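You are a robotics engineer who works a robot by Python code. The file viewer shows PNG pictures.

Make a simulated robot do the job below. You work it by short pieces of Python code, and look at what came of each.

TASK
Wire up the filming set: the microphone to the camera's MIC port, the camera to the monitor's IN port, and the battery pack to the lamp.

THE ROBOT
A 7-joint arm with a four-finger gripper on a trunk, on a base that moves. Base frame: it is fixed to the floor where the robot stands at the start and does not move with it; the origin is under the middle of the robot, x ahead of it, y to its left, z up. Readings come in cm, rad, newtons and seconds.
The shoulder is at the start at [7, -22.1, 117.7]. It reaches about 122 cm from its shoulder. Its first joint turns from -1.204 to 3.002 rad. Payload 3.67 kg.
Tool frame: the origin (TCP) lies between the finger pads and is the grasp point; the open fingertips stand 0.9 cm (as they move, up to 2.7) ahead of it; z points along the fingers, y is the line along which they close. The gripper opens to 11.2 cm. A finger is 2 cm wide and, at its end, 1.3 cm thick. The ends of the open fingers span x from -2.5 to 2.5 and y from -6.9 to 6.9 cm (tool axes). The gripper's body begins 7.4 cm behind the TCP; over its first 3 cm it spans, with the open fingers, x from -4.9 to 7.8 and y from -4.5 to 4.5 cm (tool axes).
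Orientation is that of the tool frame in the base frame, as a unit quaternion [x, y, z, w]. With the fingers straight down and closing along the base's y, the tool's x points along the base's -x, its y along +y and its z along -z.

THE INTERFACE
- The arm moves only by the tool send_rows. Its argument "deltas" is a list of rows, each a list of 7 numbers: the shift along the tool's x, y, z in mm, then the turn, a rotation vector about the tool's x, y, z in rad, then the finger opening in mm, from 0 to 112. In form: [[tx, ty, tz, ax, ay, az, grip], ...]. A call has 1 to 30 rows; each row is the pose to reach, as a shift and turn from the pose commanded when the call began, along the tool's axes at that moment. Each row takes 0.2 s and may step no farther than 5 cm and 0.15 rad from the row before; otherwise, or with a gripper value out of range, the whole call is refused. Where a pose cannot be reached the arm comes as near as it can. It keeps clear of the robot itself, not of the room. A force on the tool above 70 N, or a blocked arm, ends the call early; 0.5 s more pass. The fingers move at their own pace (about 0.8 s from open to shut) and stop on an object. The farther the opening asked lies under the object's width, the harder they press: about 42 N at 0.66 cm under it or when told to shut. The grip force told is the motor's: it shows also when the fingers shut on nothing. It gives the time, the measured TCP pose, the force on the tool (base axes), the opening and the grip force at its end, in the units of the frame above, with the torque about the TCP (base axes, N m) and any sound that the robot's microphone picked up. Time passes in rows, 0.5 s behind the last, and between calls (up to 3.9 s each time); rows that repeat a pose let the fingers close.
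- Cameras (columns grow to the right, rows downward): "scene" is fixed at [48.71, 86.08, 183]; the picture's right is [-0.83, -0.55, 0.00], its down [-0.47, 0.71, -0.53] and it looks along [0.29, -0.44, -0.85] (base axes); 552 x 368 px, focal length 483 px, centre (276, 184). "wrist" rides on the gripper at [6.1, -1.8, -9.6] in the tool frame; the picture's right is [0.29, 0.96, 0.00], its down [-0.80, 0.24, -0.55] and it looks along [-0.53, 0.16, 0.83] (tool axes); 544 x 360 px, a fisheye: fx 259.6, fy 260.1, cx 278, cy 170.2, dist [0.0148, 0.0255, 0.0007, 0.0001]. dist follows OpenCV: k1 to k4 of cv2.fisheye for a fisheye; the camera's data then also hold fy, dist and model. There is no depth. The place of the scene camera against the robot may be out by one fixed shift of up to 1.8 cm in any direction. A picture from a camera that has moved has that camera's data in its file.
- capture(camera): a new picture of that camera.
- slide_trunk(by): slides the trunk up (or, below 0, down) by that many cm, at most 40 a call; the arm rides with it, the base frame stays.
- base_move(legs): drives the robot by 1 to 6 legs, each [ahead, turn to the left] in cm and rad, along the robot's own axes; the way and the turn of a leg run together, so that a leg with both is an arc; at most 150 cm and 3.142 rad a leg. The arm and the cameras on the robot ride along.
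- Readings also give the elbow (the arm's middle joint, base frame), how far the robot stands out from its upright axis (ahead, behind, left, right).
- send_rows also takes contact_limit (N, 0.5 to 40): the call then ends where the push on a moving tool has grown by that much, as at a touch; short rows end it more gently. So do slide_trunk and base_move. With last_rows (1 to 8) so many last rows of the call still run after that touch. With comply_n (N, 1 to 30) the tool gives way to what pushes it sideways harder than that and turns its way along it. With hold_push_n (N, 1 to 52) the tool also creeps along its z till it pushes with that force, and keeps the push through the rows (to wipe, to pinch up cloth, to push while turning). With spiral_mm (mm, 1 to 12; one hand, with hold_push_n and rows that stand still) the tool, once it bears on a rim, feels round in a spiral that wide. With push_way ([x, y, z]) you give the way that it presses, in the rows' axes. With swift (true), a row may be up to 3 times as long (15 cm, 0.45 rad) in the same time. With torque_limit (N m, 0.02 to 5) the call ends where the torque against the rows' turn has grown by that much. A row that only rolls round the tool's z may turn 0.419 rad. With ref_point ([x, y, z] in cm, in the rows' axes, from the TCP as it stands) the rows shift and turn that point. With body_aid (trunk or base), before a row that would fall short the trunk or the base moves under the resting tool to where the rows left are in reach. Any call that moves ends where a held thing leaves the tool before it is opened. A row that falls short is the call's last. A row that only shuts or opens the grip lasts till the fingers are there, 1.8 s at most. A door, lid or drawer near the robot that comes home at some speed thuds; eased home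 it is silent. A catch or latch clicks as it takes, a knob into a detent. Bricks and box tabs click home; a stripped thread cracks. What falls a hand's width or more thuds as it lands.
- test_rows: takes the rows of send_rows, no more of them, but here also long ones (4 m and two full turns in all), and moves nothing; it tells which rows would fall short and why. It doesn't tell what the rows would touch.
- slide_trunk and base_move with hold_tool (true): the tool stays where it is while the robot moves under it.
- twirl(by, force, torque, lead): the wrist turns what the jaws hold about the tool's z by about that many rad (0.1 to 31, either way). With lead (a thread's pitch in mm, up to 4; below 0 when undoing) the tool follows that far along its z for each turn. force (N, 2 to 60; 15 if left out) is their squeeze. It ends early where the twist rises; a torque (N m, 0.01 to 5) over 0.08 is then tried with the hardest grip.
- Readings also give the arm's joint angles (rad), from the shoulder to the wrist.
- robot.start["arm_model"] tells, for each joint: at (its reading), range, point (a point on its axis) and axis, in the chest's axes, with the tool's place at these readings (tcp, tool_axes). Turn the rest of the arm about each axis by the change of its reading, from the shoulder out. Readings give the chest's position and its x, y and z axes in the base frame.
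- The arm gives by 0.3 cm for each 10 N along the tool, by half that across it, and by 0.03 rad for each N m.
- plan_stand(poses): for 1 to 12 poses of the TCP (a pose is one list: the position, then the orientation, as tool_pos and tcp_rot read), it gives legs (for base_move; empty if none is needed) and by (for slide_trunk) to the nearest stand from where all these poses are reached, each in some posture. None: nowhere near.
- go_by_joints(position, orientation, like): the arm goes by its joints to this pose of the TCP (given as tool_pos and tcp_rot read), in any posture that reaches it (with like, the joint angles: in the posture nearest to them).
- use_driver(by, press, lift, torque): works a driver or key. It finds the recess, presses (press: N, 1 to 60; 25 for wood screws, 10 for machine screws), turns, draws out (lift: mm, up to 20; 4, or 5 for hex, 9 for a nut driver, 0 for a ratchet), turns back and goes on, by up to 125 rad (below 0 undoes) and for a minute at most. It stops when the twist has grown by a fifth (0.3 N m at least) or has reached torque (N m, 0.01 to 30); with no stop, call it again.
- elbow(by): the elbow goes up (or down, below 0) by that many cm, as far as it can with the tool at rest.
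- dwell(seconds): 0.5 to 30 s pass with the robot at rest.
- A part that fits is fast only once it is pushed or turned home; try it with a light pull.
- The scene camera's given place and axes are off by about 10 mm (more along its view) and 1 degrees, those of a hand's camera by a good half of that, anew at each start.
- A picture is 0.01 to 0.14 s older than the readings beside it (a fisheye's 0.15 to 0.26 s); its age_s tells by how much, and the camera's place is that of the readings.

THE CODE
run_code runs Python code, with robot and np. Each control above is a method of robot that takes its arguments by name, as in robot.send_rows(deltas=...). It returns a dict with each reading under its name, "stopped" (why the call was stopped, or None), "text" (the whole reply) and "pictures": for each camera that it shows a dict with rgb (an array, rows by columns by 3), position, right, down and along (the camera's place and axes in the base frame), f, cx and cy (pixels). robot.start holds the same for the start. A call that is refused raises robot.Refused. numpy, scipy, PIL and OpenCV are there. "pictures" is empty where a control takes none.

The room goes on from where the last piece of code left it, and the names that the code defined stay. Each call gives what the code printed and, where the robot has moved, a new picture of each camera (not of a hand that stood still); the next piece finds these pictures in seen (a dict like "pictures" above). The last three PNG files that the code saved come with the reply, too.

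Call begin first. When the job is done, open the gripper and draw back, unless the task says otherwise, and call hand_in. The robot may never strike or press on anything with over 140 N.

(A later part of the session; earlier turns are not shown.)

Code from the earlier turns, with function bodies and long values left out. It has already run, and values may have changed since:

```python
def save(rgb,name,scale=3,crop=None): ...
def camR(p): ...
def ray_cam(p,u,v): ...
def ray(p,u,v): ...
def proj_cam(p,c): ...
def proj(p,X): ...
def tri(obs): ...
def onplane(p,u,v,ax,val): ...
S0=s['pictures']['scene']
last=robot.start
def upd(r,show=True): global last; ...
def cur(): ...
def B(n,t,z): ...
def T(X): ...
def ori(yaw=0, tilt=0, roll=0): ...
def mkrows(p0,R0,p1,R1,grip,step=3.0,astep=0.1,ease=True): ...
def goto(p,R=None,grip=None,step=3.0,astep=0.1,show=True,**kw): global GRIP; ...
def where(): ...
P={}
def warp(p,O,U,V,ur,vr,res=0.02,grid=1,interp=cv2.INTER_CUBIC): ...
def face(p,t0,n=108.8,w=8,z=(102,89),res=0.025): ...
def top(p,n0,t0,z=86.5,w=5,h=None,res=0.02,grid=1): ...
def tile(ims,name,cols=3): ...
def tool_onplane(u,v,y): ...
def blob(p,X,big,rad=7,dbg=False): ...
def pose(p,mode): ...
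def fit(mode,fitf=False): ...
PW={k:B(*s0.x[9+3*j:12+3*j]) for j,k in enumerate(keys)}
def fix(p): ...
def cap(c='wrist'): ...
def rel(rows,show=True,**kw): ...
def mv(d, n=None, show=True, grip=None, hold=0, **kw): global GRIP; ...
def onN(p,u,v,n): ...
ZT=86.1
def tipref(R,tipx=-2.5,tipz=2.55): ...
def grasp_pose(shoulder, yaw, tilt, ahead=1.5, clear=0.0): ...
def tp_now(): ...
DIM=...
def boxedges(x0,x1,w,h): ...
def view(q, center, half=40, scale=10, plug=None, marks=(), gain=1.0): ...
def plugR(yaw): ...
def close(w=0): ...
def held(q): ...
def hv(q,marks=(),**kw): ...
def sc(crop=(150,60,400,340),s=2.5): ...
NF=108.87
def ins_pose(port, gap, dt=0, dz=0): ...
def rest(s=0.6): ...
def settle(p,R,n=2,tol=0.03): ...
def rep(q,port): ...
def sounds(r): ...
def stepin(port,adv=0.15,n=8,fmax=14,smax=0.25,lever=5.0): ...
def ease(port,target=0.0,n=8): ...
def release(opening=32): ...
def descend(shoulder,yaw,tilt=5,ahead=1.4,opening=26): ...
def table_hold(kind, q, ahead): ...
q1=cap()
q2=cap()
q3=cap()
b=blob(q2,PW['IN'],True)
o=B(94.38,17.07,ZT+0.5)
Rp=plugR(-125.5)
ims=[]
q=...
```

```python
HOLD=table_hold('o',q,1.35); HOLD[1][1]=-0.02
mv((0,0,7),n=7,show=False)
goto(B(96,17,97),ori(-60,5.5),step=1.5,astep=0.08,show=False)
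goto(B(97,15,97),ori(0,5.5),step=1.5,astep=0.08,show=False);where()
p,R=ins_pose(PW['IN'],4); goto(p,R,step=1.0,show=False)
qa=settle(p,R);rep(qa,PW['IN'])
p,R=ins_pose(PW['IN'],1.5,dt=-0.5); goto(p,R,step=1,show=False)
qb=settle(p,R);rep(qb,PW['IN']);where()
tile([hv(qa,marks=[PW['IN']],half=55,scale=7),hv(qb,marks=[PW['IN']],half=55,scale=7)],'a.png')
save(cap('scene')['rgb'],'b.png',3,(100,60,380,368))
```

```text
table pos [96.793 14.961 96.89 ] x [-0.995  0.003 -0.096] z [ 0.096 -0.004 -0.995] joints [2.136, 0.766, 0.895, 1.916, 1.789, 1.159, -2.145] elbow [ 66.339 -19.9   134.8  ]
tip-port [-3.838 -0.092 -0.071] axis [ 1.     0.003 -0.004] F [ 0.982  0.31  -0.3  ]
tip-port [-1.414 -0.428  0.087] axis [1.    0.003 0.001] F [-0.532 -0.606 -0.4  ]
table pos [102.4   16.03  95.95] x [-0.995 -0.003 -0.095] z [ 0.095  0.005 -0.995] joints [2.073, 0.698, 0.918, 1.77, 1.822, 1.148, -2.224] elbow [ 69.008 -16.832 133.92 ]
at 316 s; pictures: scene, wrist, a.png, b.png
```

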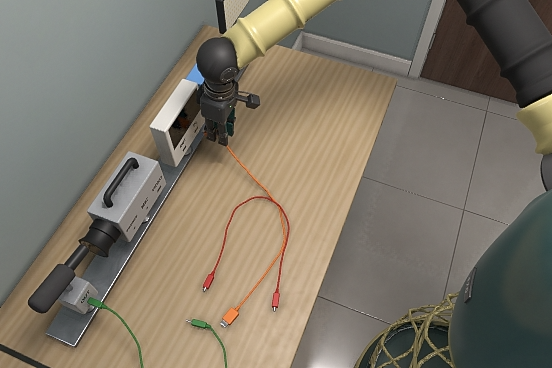

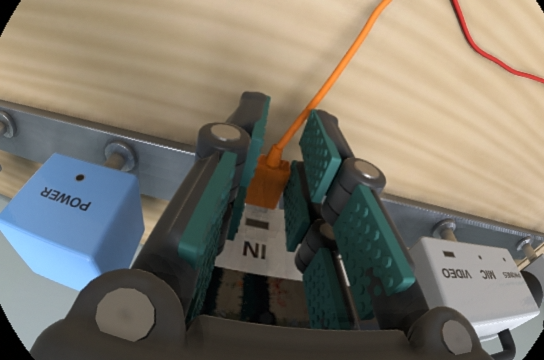

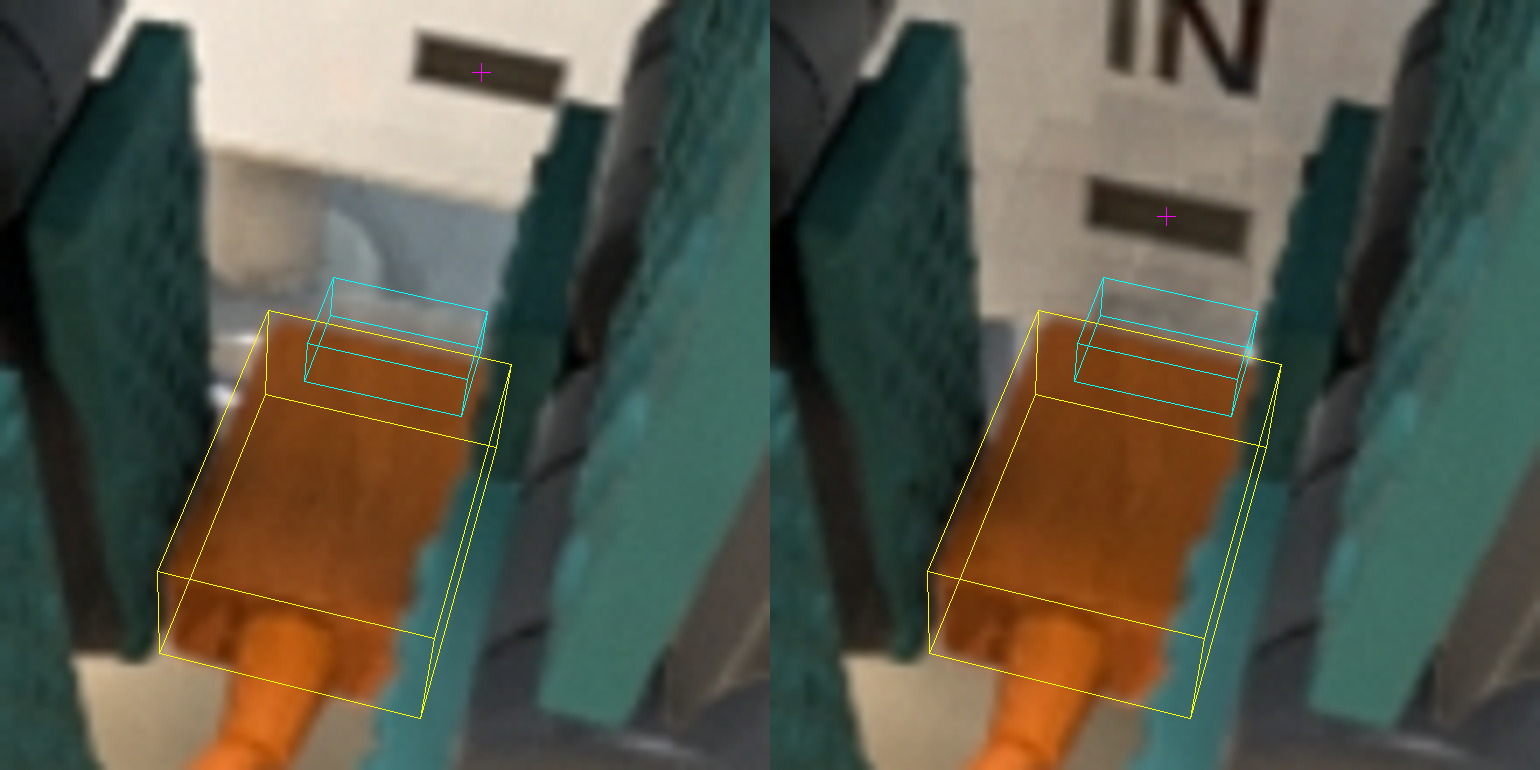

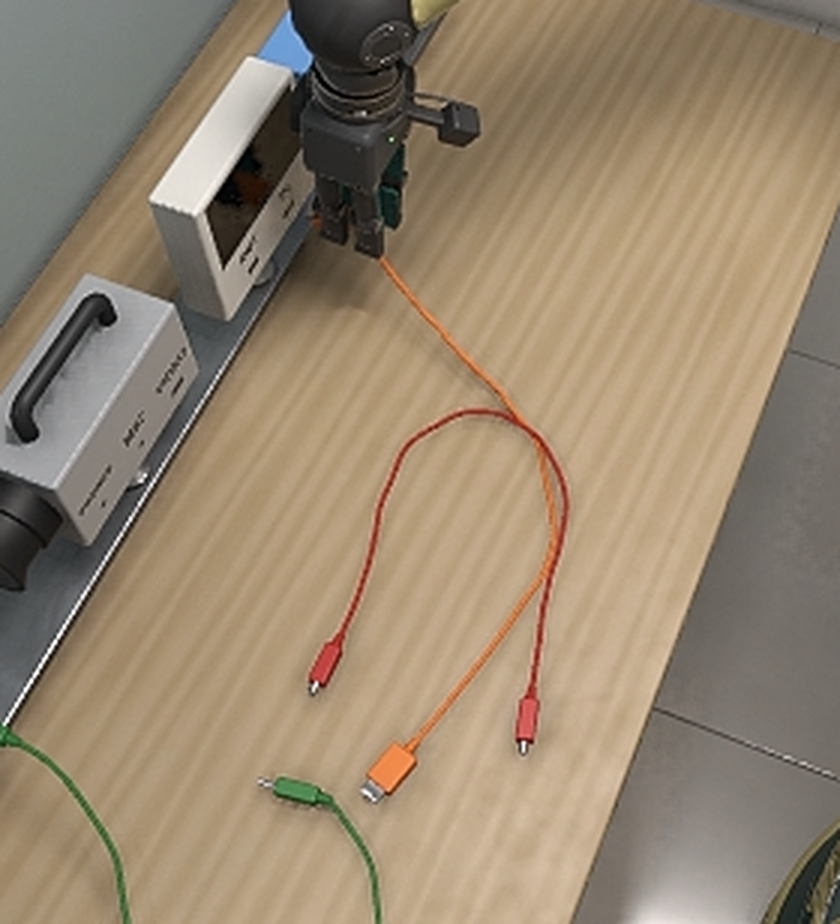

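```python
def measure(q,port,big=False):
    b=blob(q,port,big)
    if b is None: print('no blob'); return None
    X=B(*onN(q,*b[0],T(port)[0])); k,o,R=held(q); tip=o+R[:,0]*DIM[k]['pin']
    print('hole',T(X),'tip-hole',T(tip-X),'area',round(b[1],1)); return T(tip-X)
for q in (qa,qb): e=measure(q,PW['IN'],True)
mv((0.5,-e[1],-e[2]),n=3,show=False);rest();q=cap();e=measure(q,PW['IN'],True);rep(q,PW['IN'])
ims=[hv(q,marks=[PW['IN']],half=36,scale=9)]
if e is not None: mv((0.3,-e[1],-e[2]),n=2,show=False)
rest();q=cap();rep(q,PW['IN']);ims+=[hv(q,marks=[PW['IN']],half=36,scale=9),view(q,held(q)[1],half=36,scale=9,gain=1.4)]
tile(ims,'a.png')
```

```text
no blob
hole [108.813  16.388  93.548] tip-hole [-1.414 -0.411  0.11 ] area 168.0
no blob
tip-port [-0.865 -0.147 -0.025] axis [1.    0.005 0.002] F [-0.63  -0.586  0.   ]
tip-port [-0.867 -0.117 -0.054] axis [1.    0.005 0.002] F [-0.056  0.726  0.4  ]
at 318 s; pictures: scene, wrist, a.png
```

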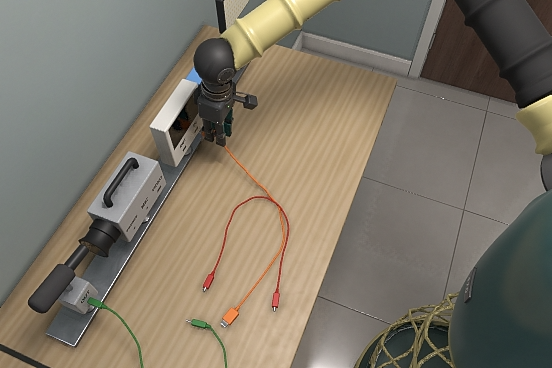

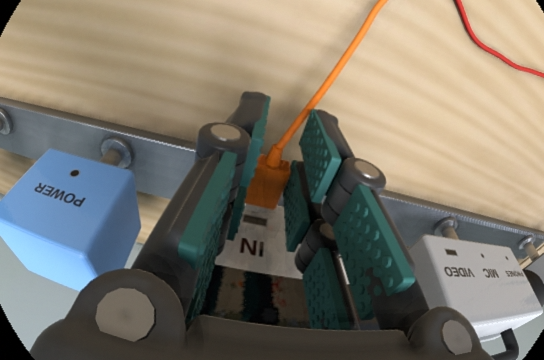

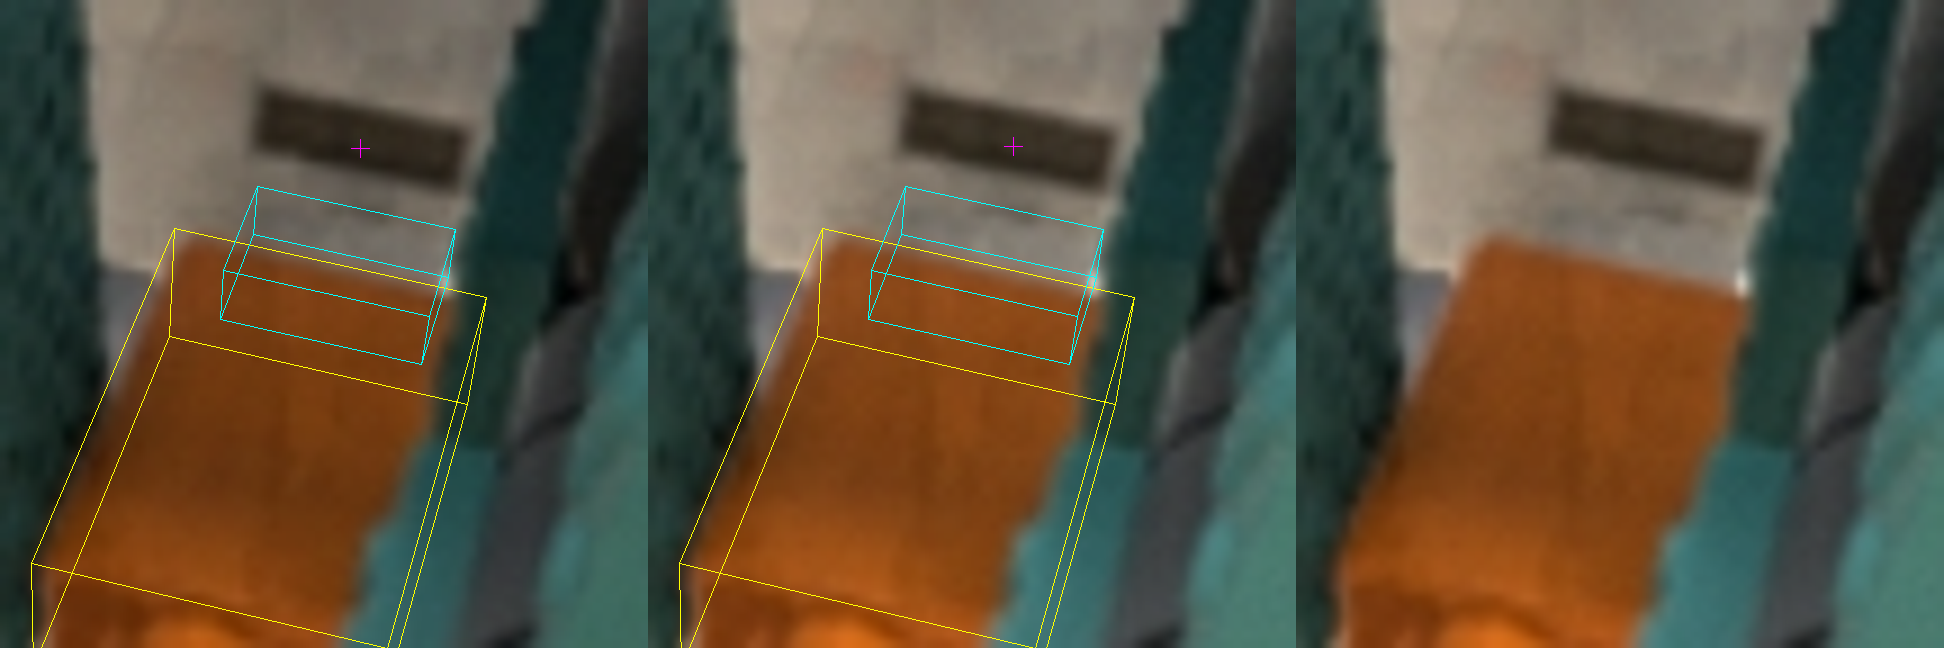

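```python
PW['IN']=B(NF,16.39,93.55)
mv((0.5,0.11,0.02),n=3,show=False);rest();q=cap();rep(q,PW['IN'])
ims=[hv(q,marks=[PW['IN']],half=36,scale=9)]
r=mv((1.0,0,0),n=20,contact_limit=4); rest(); q=cap(); rep(q,PW['IN']);print(sounds(r))
ims+=[hv(q,marks=[PW['IN']],half=36,scale=9),view(q,held(q)[1],half=36,scale=9,gain=1.4)]
tile(ims,'a.png')
```

```text
tip-port [-0.409 -0.118  0.042] axis [ 1.     0.003 -0.001] F [-0.076  0.628 -0.5  ]
t 322.2 pos [98.47, 36.8, 95.73] rot [-0.102, 0.994, 0.007, 0.048] F [0.2, -0.2, 0.9] T [-0.05, -0.08, -0.01] w 2.13 gf 38.5 stopped stopped in row 11: the force on the tool changed by as much as was asked; the commanded pose now lies on the row's line, as far along as the tool got
tip-port [-0.141  0.047 -0.178] axis [1.    0.004 0.   ] F [ 0.098 -0.02  -0.7  ]
[]
at 323 s; pictures: scene, wrist, a.png
```

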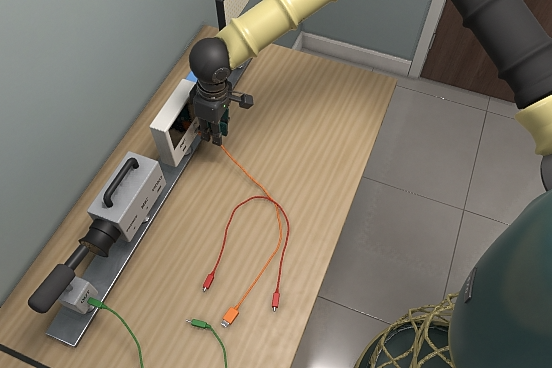

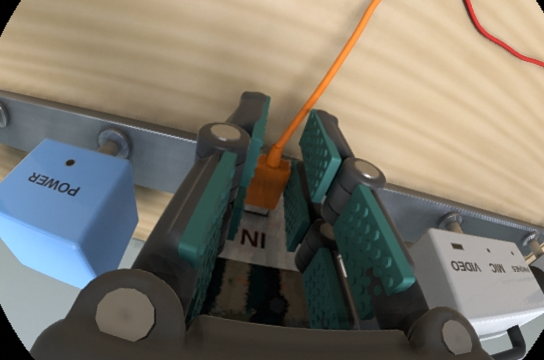

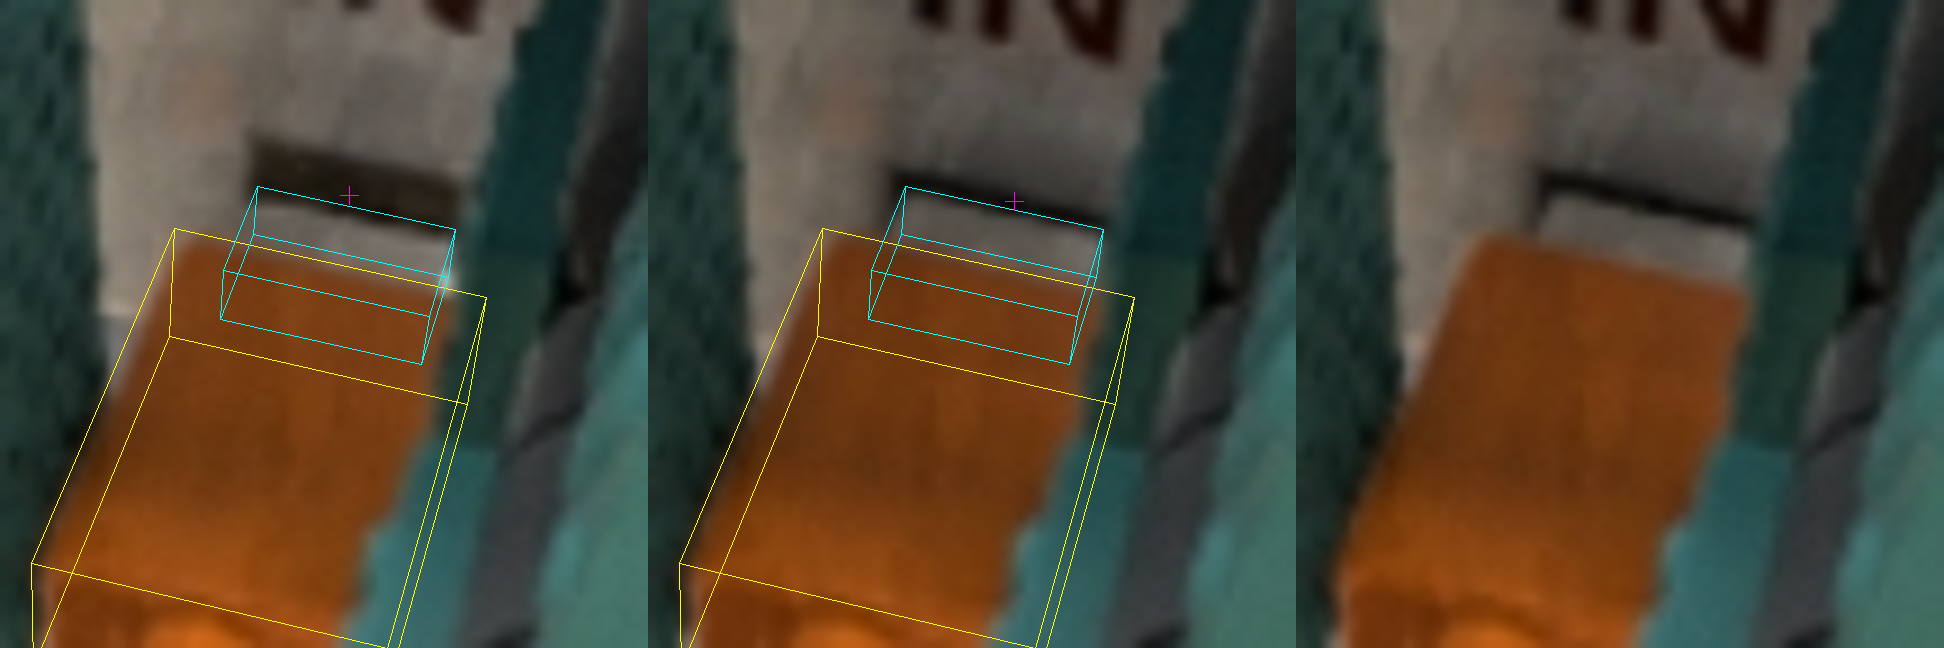

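```python
mv((-0.05,0,0.1),n=2,hold=1,show=False)
r=mv((0.7,0,0),n=14,contact_limit=4); rest(); q=cap(); rep(q,PW['IN']);print(sounds(r))
ims=[hv(q,marks=[PW['IN']],half=36,scale=9),view(q,held(q)[1],half=36,scale=9,gain=1.4)]
tile(ims,'a.png')
```

```text
t 325.6 pos [98.7, 36.87, 95.9] rot [-0.104, 0.994, 0.007, 0.043] F [-2.3, 1.5, -2.3] T [0.01, 0.12, 0.07] w 2.13 gf 37.9 stopped stopped in row 8: the force on the tool changed by as much as was asked; the commanded pose now lies on the row's line, as far along as the tool got
tip-port [ 0.13  -0.087  0.001] axis [ 1.     0.005 -0.002] F [-1.523  1.536 -2.4  ]
[]
at 326 s; pictures: scene, wrist, a.png
```

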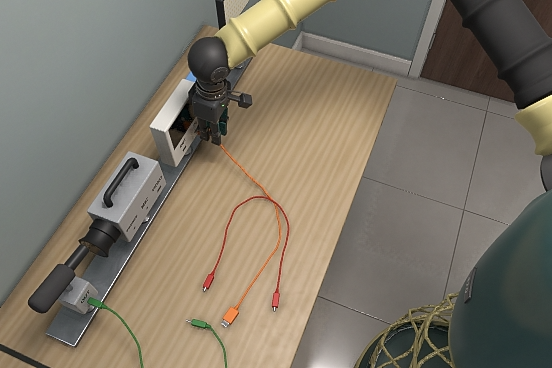

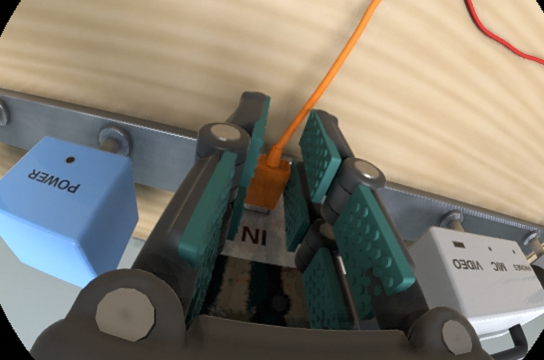

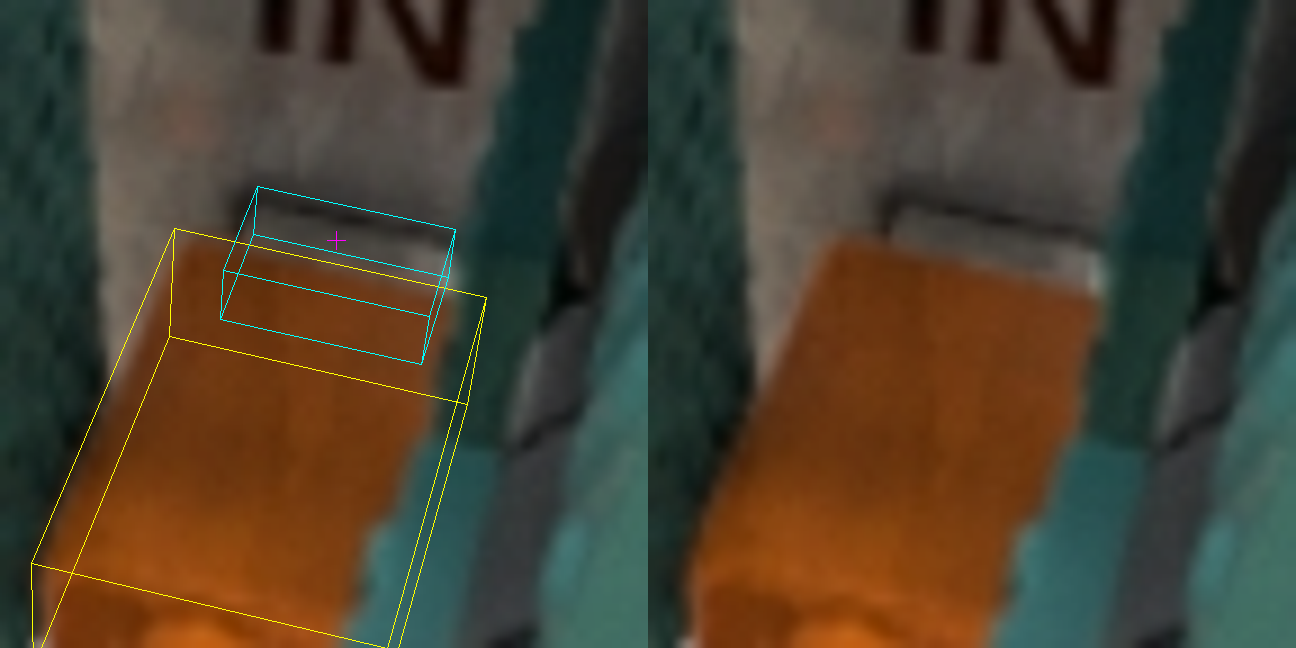

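```python
q=stepin(PW['IN'],adv=0.13,n=9,fmax=16)
tile([hv(q,marks=[PW['IN']],half=36,scale=9),view(q,held(q)[1],half=36,scale=9,gain=1.4)],'a.png')
```

```text
shoulder-port [-0.752 -0.068 -0.052] F [-3.525  1.23  -1.3  ] Tq [0.05  0.143 0.03 ] w 2.13 [] None
shoulder-port [-0.744 -0.021 -0.118] F [-3.937  1.212 -1.   ] Tq [0.006 0.08  0.03 ] w 2.13 [] None
shoulder-port [-0.565  0.036 -0.035] F [-5.315 -0.037  0.9  ] Tq [-0.031  0.149 -0.03 ] w 2.13 [] None
shoulder-port [-0.544  0.107 -0.05 ] F [-8.488  0.917 -0.7  ] Tq [0.036 0.227 0.05 ] w 2.13 [] None
shoulder-port [-0.505  0.105 -0.044] F [-9.98  0.61 -0.1 ] Tq [-0.007  0.216  0.07 ] w 2.13 [] None
shoulder-port [-0.196  0.026  0.011] F [-8.802  0.879 -1.1  ] Tq [-0.003  0.286  0.04 ] w 2.13 [] None
shoulder-port [-0.073  0.067 -0.034] F [-8.974  2.037 -0.3  ] Tq [-0.009  0.257  0.08 ] w 2.13 ['heard: snap'] None
shoulder-port [-0.049 -0.074 -0.088] F [-10.048  -1.724  -2.4  ] Tq [-0.154  0.246  0.   ] w 2.13 [] None
shoulder-port [0.067 0.043 0.048] F [-19.103  -5.079   4.1  ] Tq [-0.206  0.389 -0.18 ] w 2.13 [] None
at 336 s; pictures: scene, wrist, a.png
```

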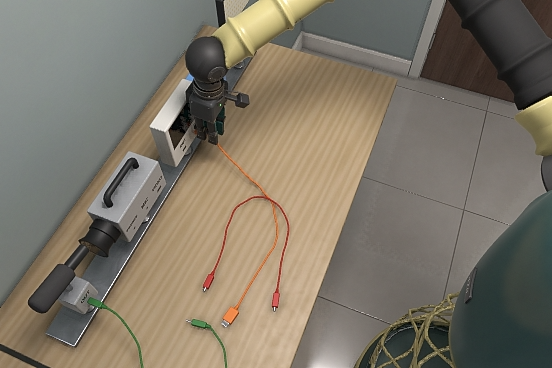

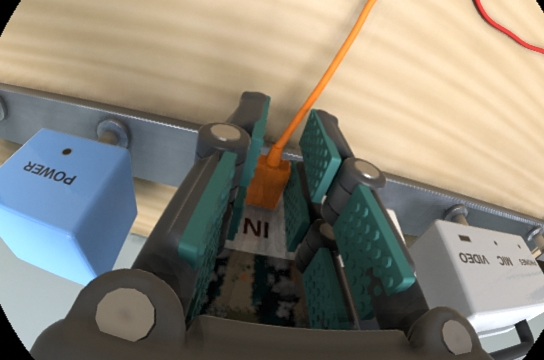

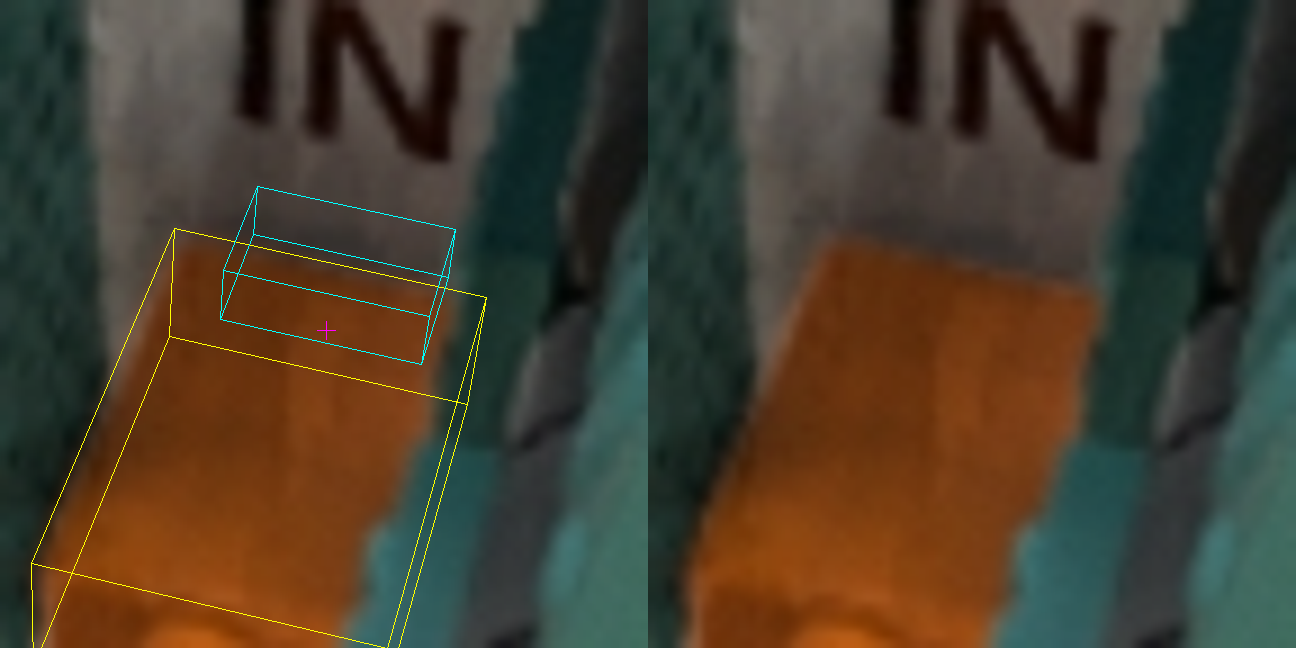

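```python
def ease(port,target=0.0,n=7,tol=1.3):
    for i in range(n):
        F=T(last['wrist_force']); e=F-[target,0,0]
        if abs(e[0])<tol and np.abs(e[1:]).max()<2.5: break
        d=np.clip(e*[0.018,0.008,0.012],[-.25,-.06,-.06],[.25,.06,.06])
        r=mv(d,n=1,hold=4,show=False)
        if sounds(r): print(sounds(r))
    q=cap(); print('ease',target,T(held(q)[1]-port),'F',T(last['wrist_force']))
def finish(port,opening):
    ease(port,3); ease(port,-9,tol=2); ease(port,0); release(opening)
finish(PW['IN'],40)
goto(B(97,22,104),ori(0,5),grip=112,show=False)
goto(B(99,23,100),ori(-35,15),show=False);rest()
q=cap();where()
o=PW['IN']
tile([view(q,o,half=50,scale=8,plug=('o',o,plugR(0))),view(q,o,half=50,scale=8)],'a.png')
goto(B(88,36,112),ori(0,-10),show=False)
goto(B(89,38,116),ori(0,-15),show=False);rest();qm=cap();where()
top(qm,88,38,z=ZT+0.3,w=30,h=20,res=0.04,grid=5).save('b.png')
```

```text
ease 3 [0.063 0.037 0.047] F [3.179 0.575 0.1  ]
ease -9 [ 0.103 -0.067  0.032] F [-25.812  -5.444   6.7  ]
ease 0 [ 0.059  0.035 -0.015] F [-0.798  1.592  1.2  ]
t 354.0 pos [99.49, 37.15, 95.71] rot [-0.1, 0.994, 0.009, 0.049] F [-0.8, -0.9, 0.0] T [0.05, -0.07, -0.02] w 3.99 gf 0.0 stopped None
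[]
t 356.6 pos [96.4, 36.56, 102.1] rot [-0.1, 0.994, 0.009, 0.049] F [-0.4, 0.2, -0.3] T [0.0, -0.01, -0.03] w 3.99 gf 0.0 stopped None
[]
table pos [ 98.834  23.005 100.29 ] x [-0.795  0.551 -0.255] z [ 0.21  -0.146 -0.967] joints [2.211, 0.541, 0.859, 1.894, 1.742, 1.155, -1.363] elbow [ 69.615 -10.209 141.52 ]
table pos [ 88.964  37.943 115.95 ] x [-0.964 -0.     0.265] z [-0.265 -0.003 -0.964] joints [2.168, 0.428, 1.213, 1.709, 2.34, 1.545, -2.012] elbow [ 72.685  -4.325 141.98 ]
at 363 s; pictures: scene, wrist, a.png, b.png
```

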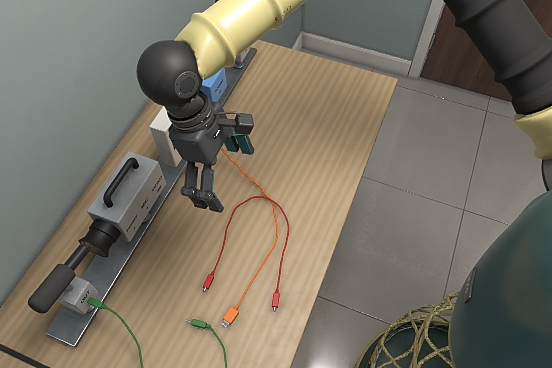

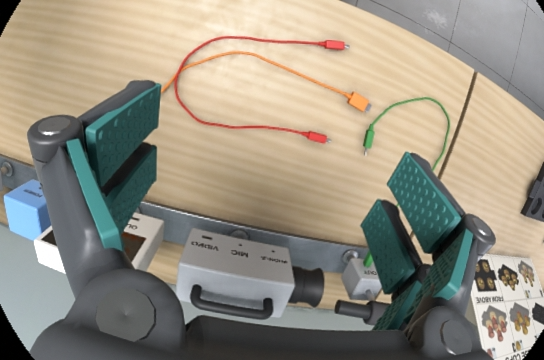

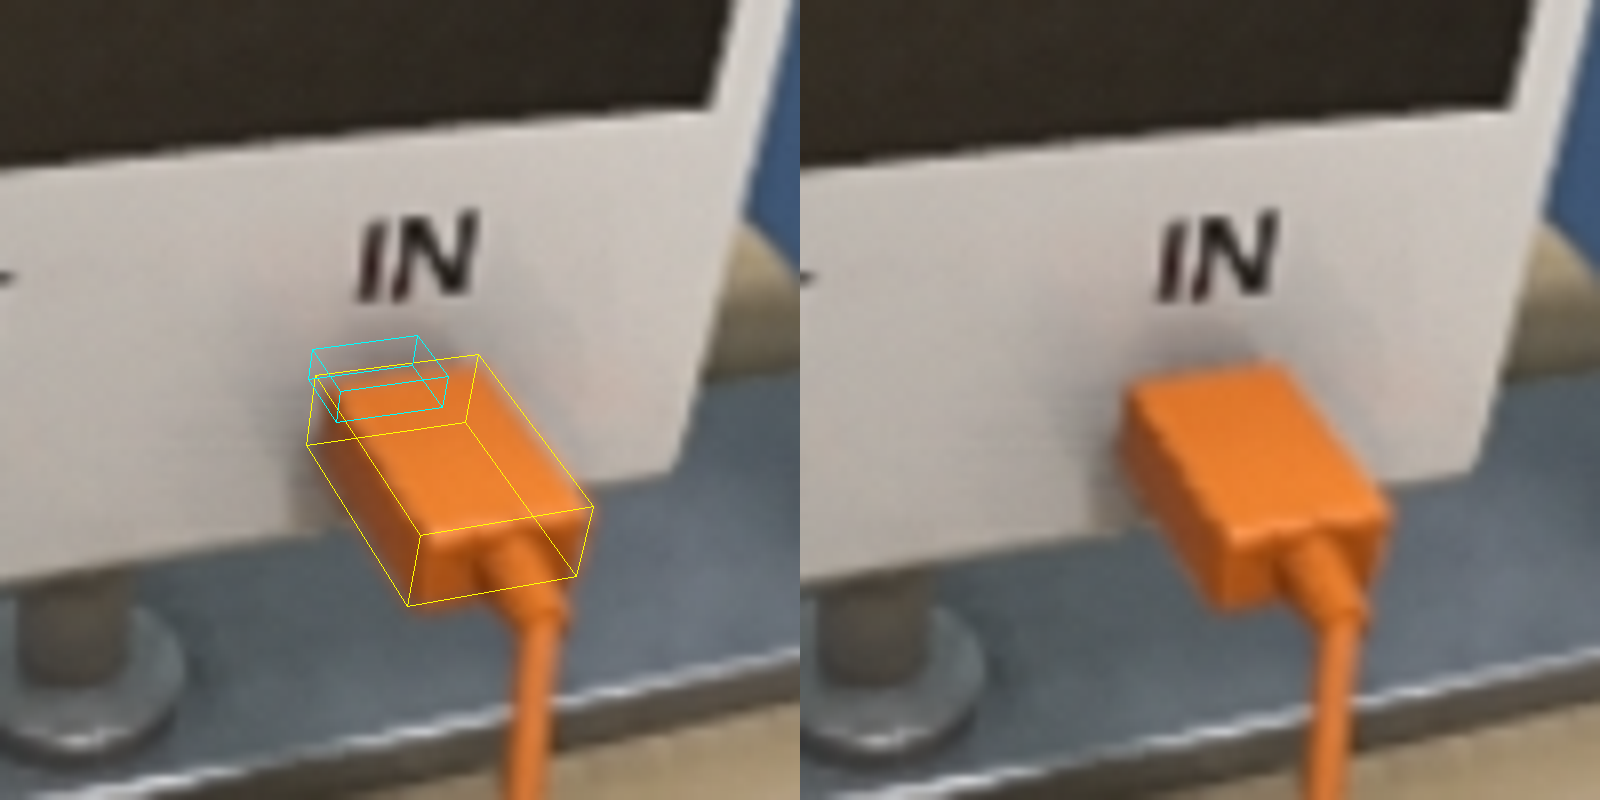

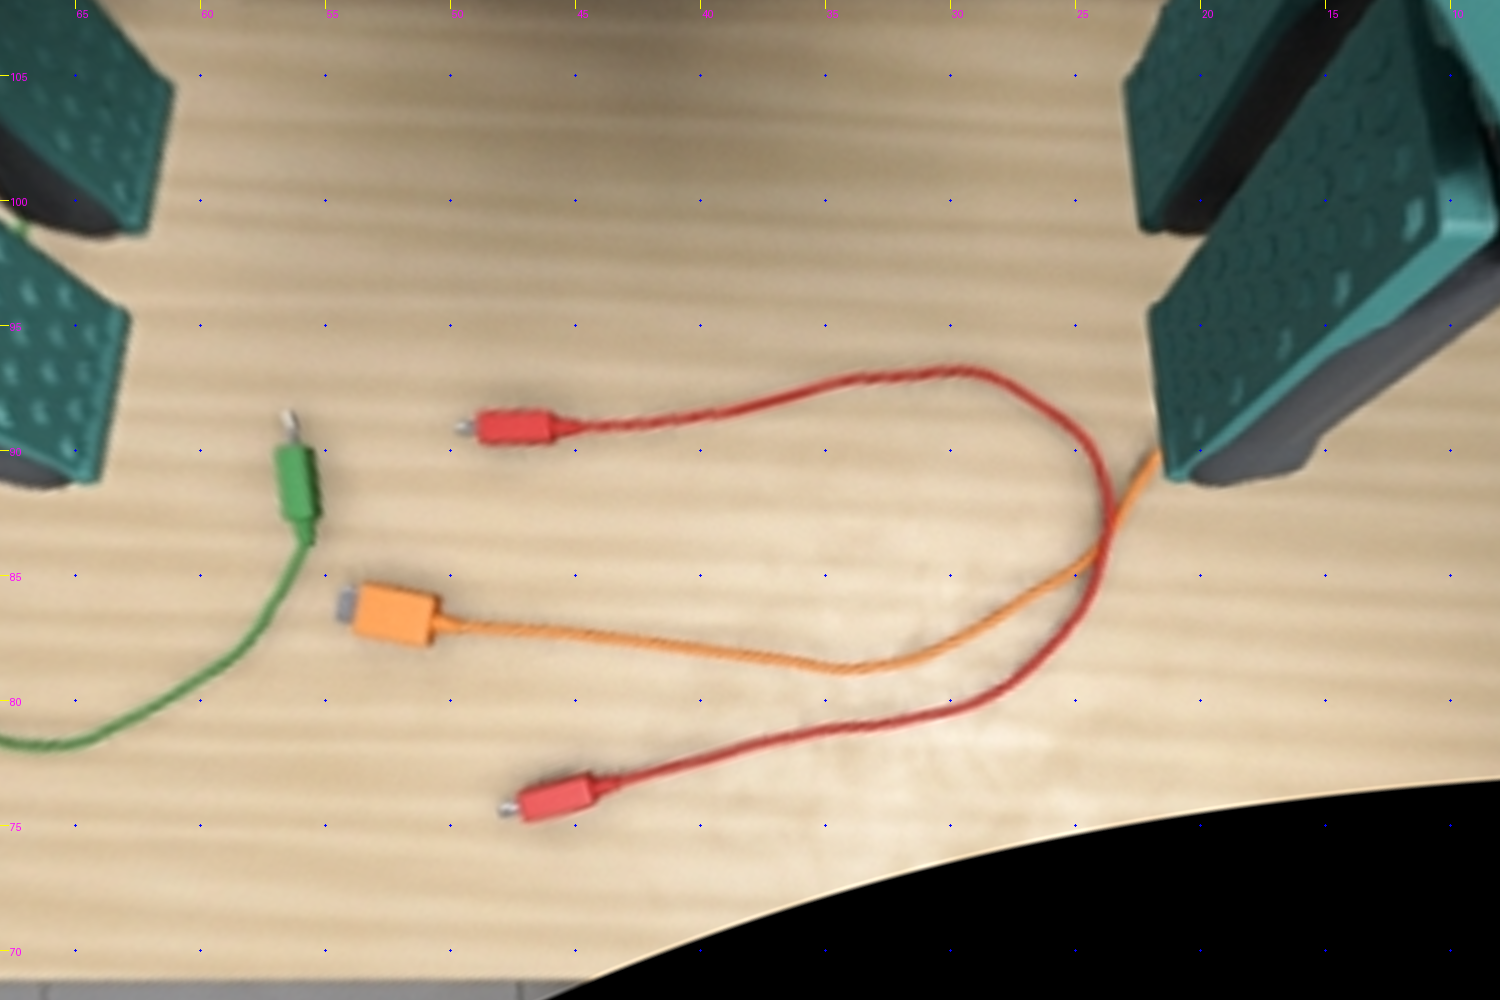

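```python
def ease(port,target=0.0,n=8,tol=1.5):
    for i in range(n):
        F=T(last['wrist_force']); e=F-[target,0,0]
        if abs(e[0])<tol and np.abs(e[1:]).max()<2.5: break
        d=np.clip(e*[0.009,0.005,0.008],[-.2,-.05,-.05],[.12,.05,.05])
        r=mv(d,n=1,hold=4,show=False)
        if sounds(r): print(sounds(r))
    q=cap(); print('ease',target,T(held(q)[1]-port),'F',T(last['wrist_force']))
goto(B(88,44,106),ori(0,0),grip=40,show=False)
upd(robot.elbow(by=12),False);where()
for y in (-90,-180,-270):
    goto(B(89,45,103),ori(y,0),astep=0.14,show=False)
where()
p,R=grasp_pose((91,48.8),90,5,clear=4.5)
goto(p,R,show=False);rest();where()
q=cap();P['r1']=q
tile([top(q,91,47.3,z=ZT+1.3,w=4,h=2.5,res=0.0125,grid=0.5),top(qm,91,47.3,z=ZT+1.3,w=4,h=2.5,res=0.0125,grid=0.5)],'a.png',2)
```

```text
table pos [ 88.199  44.192 105.99 ] x [-1.     0.001 -0.002] z [ 0.002  0.004 -1.   ] joints [2.471, 0.108, 0.75, 1.862, 2.487, 0.918, -2.112] elbow [ 65.63   10.803 154.48 ]
table pos [ 89.     44.967 103.1  ] x [-0. -1.  0.] z [ 0.003 -0.    -1.   ] joints [2.492, 0.005, 0.654, 1.848, 2.611, 0.826, 2.501] elbow [ 65.058  16.197 155.54 ]
table pos [91.143 44.366 93.71 ] x [-0.001 -0.996 -0.085] z [ 0.003  0.085 -0.996] joints [2.347, 0.007, 0.595, 1.845, 2.552, 0.642, 2.494] elbow [ 70.19  15.69 150.09]
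at 376 s; pictures: scene, wrist, a.png
```

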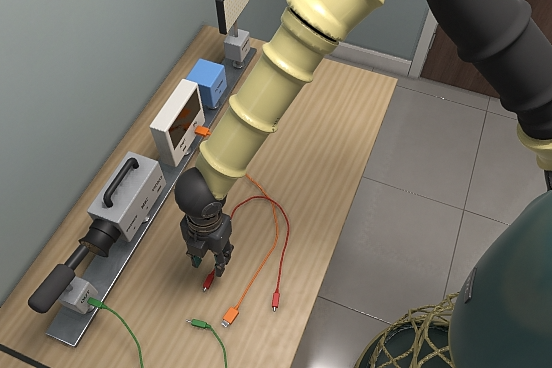

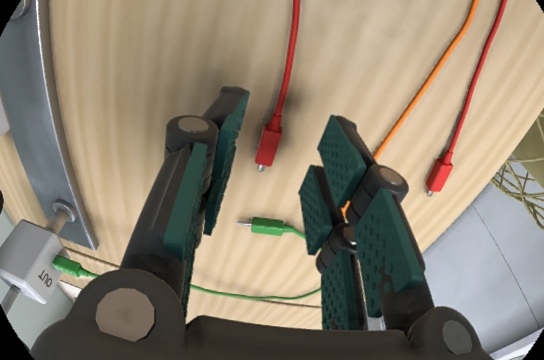

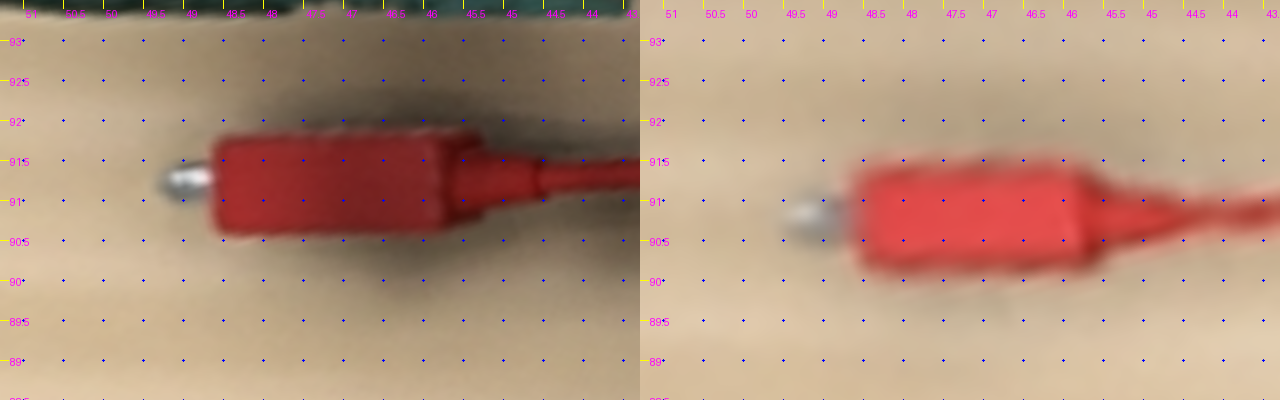

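```python
DIM['r'].update(pin=1.2)
q=descend((91.18,48.65),91.6,5,1.4,27)
mv((0,0,0.03),hold=1,show=False)
qa=cap();HOLD=table_hold('r',qa,1.4)
close(15);close(0)
q=cap();HOLD=table_hold('r',q,1.4)
tile([hv(qa,half=36,scale=9),hv(q,half=36,scale=9),view(q,held(q)[1],half=36,scale=9,gain=1.4)],'a.png')
```

```text
hover err [ 0.003 -0.063 -0.017]
stopped in row 7: the force on the tool changed by as much as was asked; the commanded pose now lies on the row's line, as far along as the tool got lowest tip z 86.09546675376924 err [-0.1    0.204 -1.605] F [0.6, 0.8, 1.3]
t 385.7 pos [80.37, 62.12, 88.82] rot [0.783, -0.621, -0.032, -0.028] F [-0.6, -0.7, 0.1] T [-0.02, 0.0, 0.0] w 1.45 gf 0.1 stopped None
t 386.9 pos [80.48, 62.12, 88.96] rot [0.783, -0.621, -0.032, -0.028] F [0.3, -0.4, -0.1] T [0.0, 0.0, -0.02] w 1.33 gf 41.1 stopped None
at 387 s; pictures: scene, wrist, a.png
```

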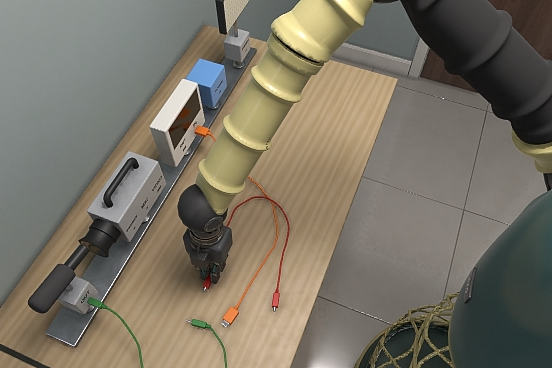

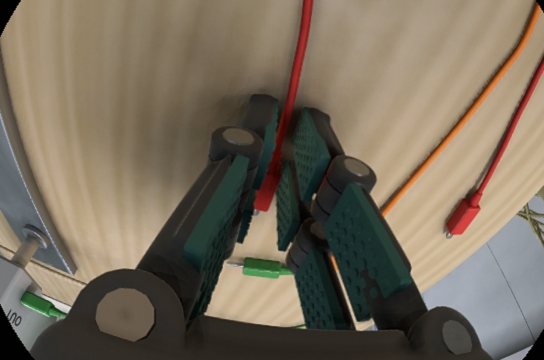

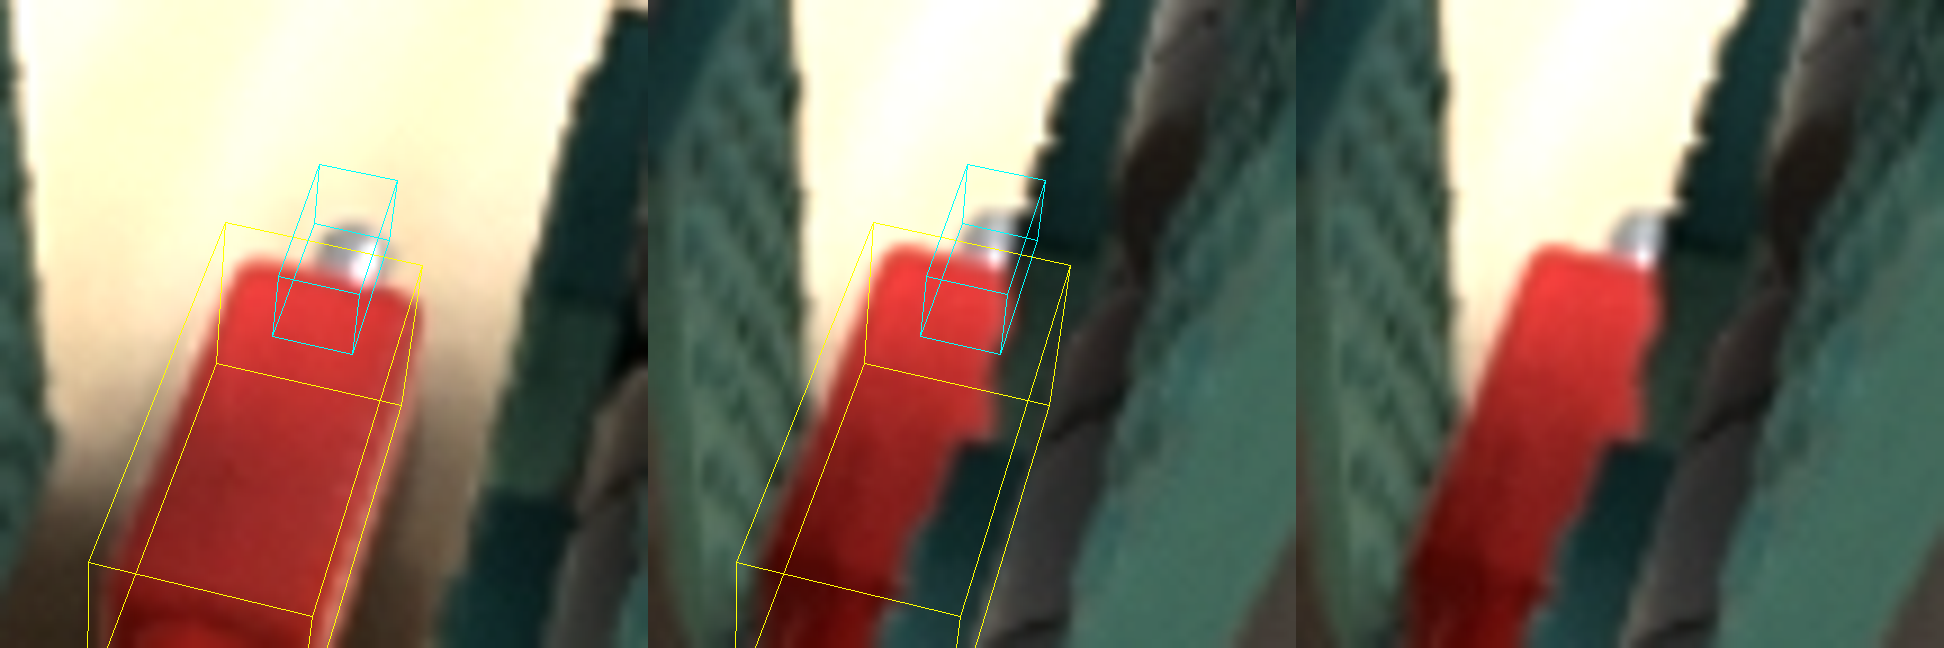

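```python
HOLD=table_hold('r',q,1.28); HOLD[1][1]=-0.04; DIM['r'].update(pin=1.1)
mv((0,-1,8),n=8,show=False)
goto(B(88,34,114),ori(-270,5),step=1.5,show=False)
goto(B(83,32,124),ori(-190,5),step=1.5,show=False)
goto(B(82,36,132),ori(-100,5),step=1.5,show=False);where()
ims=[sc((150,100,400,368),2.5)]
goto(B(82,42,141),ori(-10,5),step=1.0,show=False)
goto(B(82,44,150),ori(0,5),step=1.0,show=False);where();rest(2)
ims.append(sc((150,100,400,368),2.5));tile(ims,'a.png')
```

```text
table pos [ 82.006  36.108 132.13 ] x [ 0.176  0.981 -0.083] z [-0.009 -0.083 -0.996] joints [2.321, 0.49, 1.44, 1.799, 2.248, 1.735, -0.099] elbow [ 66.477  -6.986 148.07 ]
table pos [ 82.226  43.932 150.03 ] x [-0.996  0.003 -0.087] z [ 0.087  0.003 -0.996] joints [2.464, 0.302, 1.511, 1.428, 2.323, 1.843, -1.923] elbow [ 63.411   1.989 155.12 ]
at 407 s; pictures: scene, wrist, a.png
```

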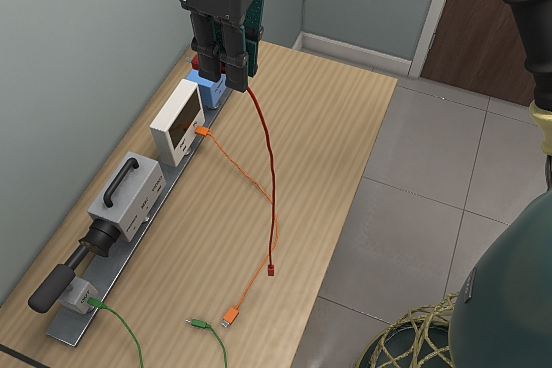

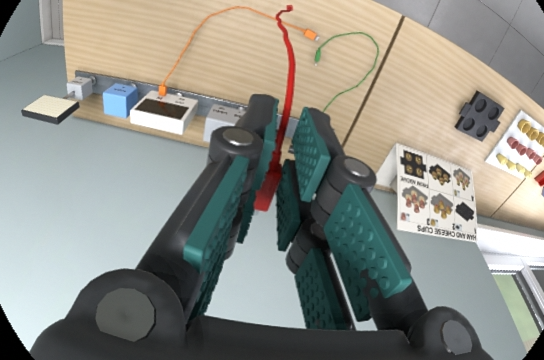

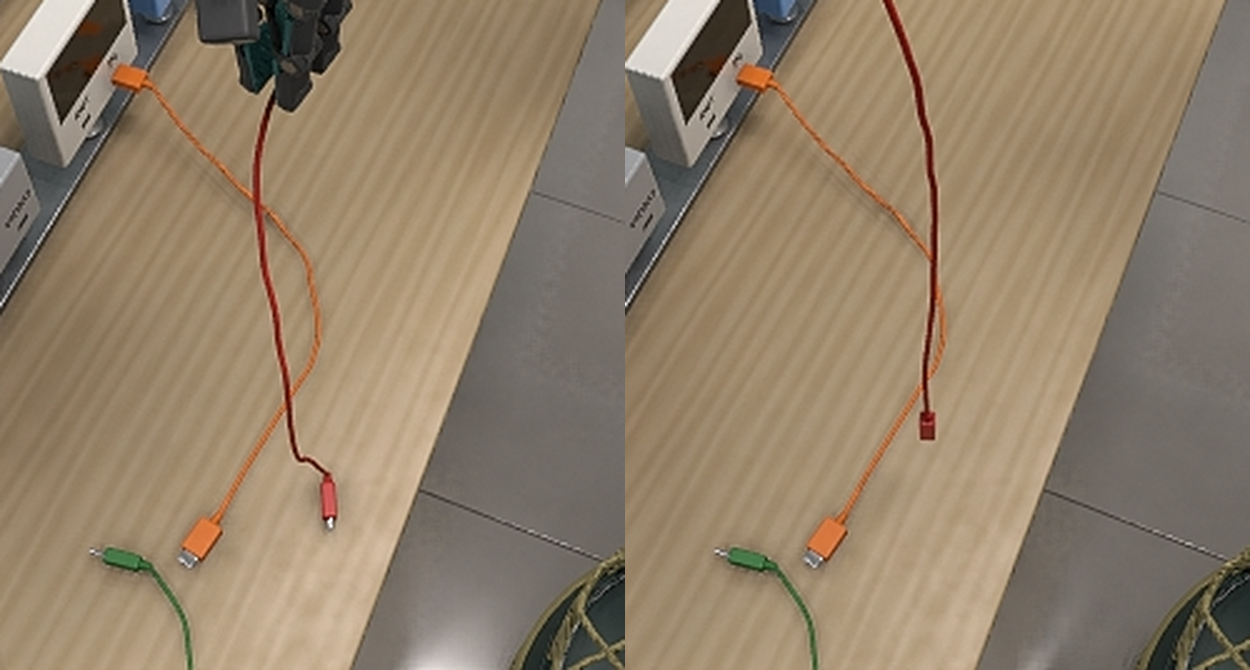

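```python
goto(B(92,14,150),ori(0,5),step=1.3,show=False)
goto(B(96,5,148),ori(0,5),step=0.7,show=False);where()
rest(3)
ims=[sc((170,0,420,240),2.5)]
goto(B(96,5,142),ori(0,5),step=0.7,show=False)
goto(B(90,4,138),ori(0,5),step=0.7,show=False);ims.append(sc((170,0,420,240),2.5))
goto(B(84,0,131),ori(0,5),step=1,show=False);ims.append(sc((170,0,420,240),2.5));where()
tile(ims,'a.png')
```

```text
table pos [ 95.914   5.015 148.06 ] x [-0.996 -0.003 -0.085] z [ 0.085  0.004 -0.996] joints [2.505, 0.709, 1.194, 1.318, 2.133, 1.923, -2.552] elbow [ 57.346 -17.307 148.25 ]
table pos [ 84.309   0.017 131.19 ] x [-0.996  0.001 -0.084] z [ 0.084 -0.005 -0.996] joints [2.564, 1.068, 1.115, 1.881, 2.068, 1.794, -2.363] elbow [ 48.132 -29.939 138.2  ]
at 427 s; pictures: scene, wrist, a.png
```

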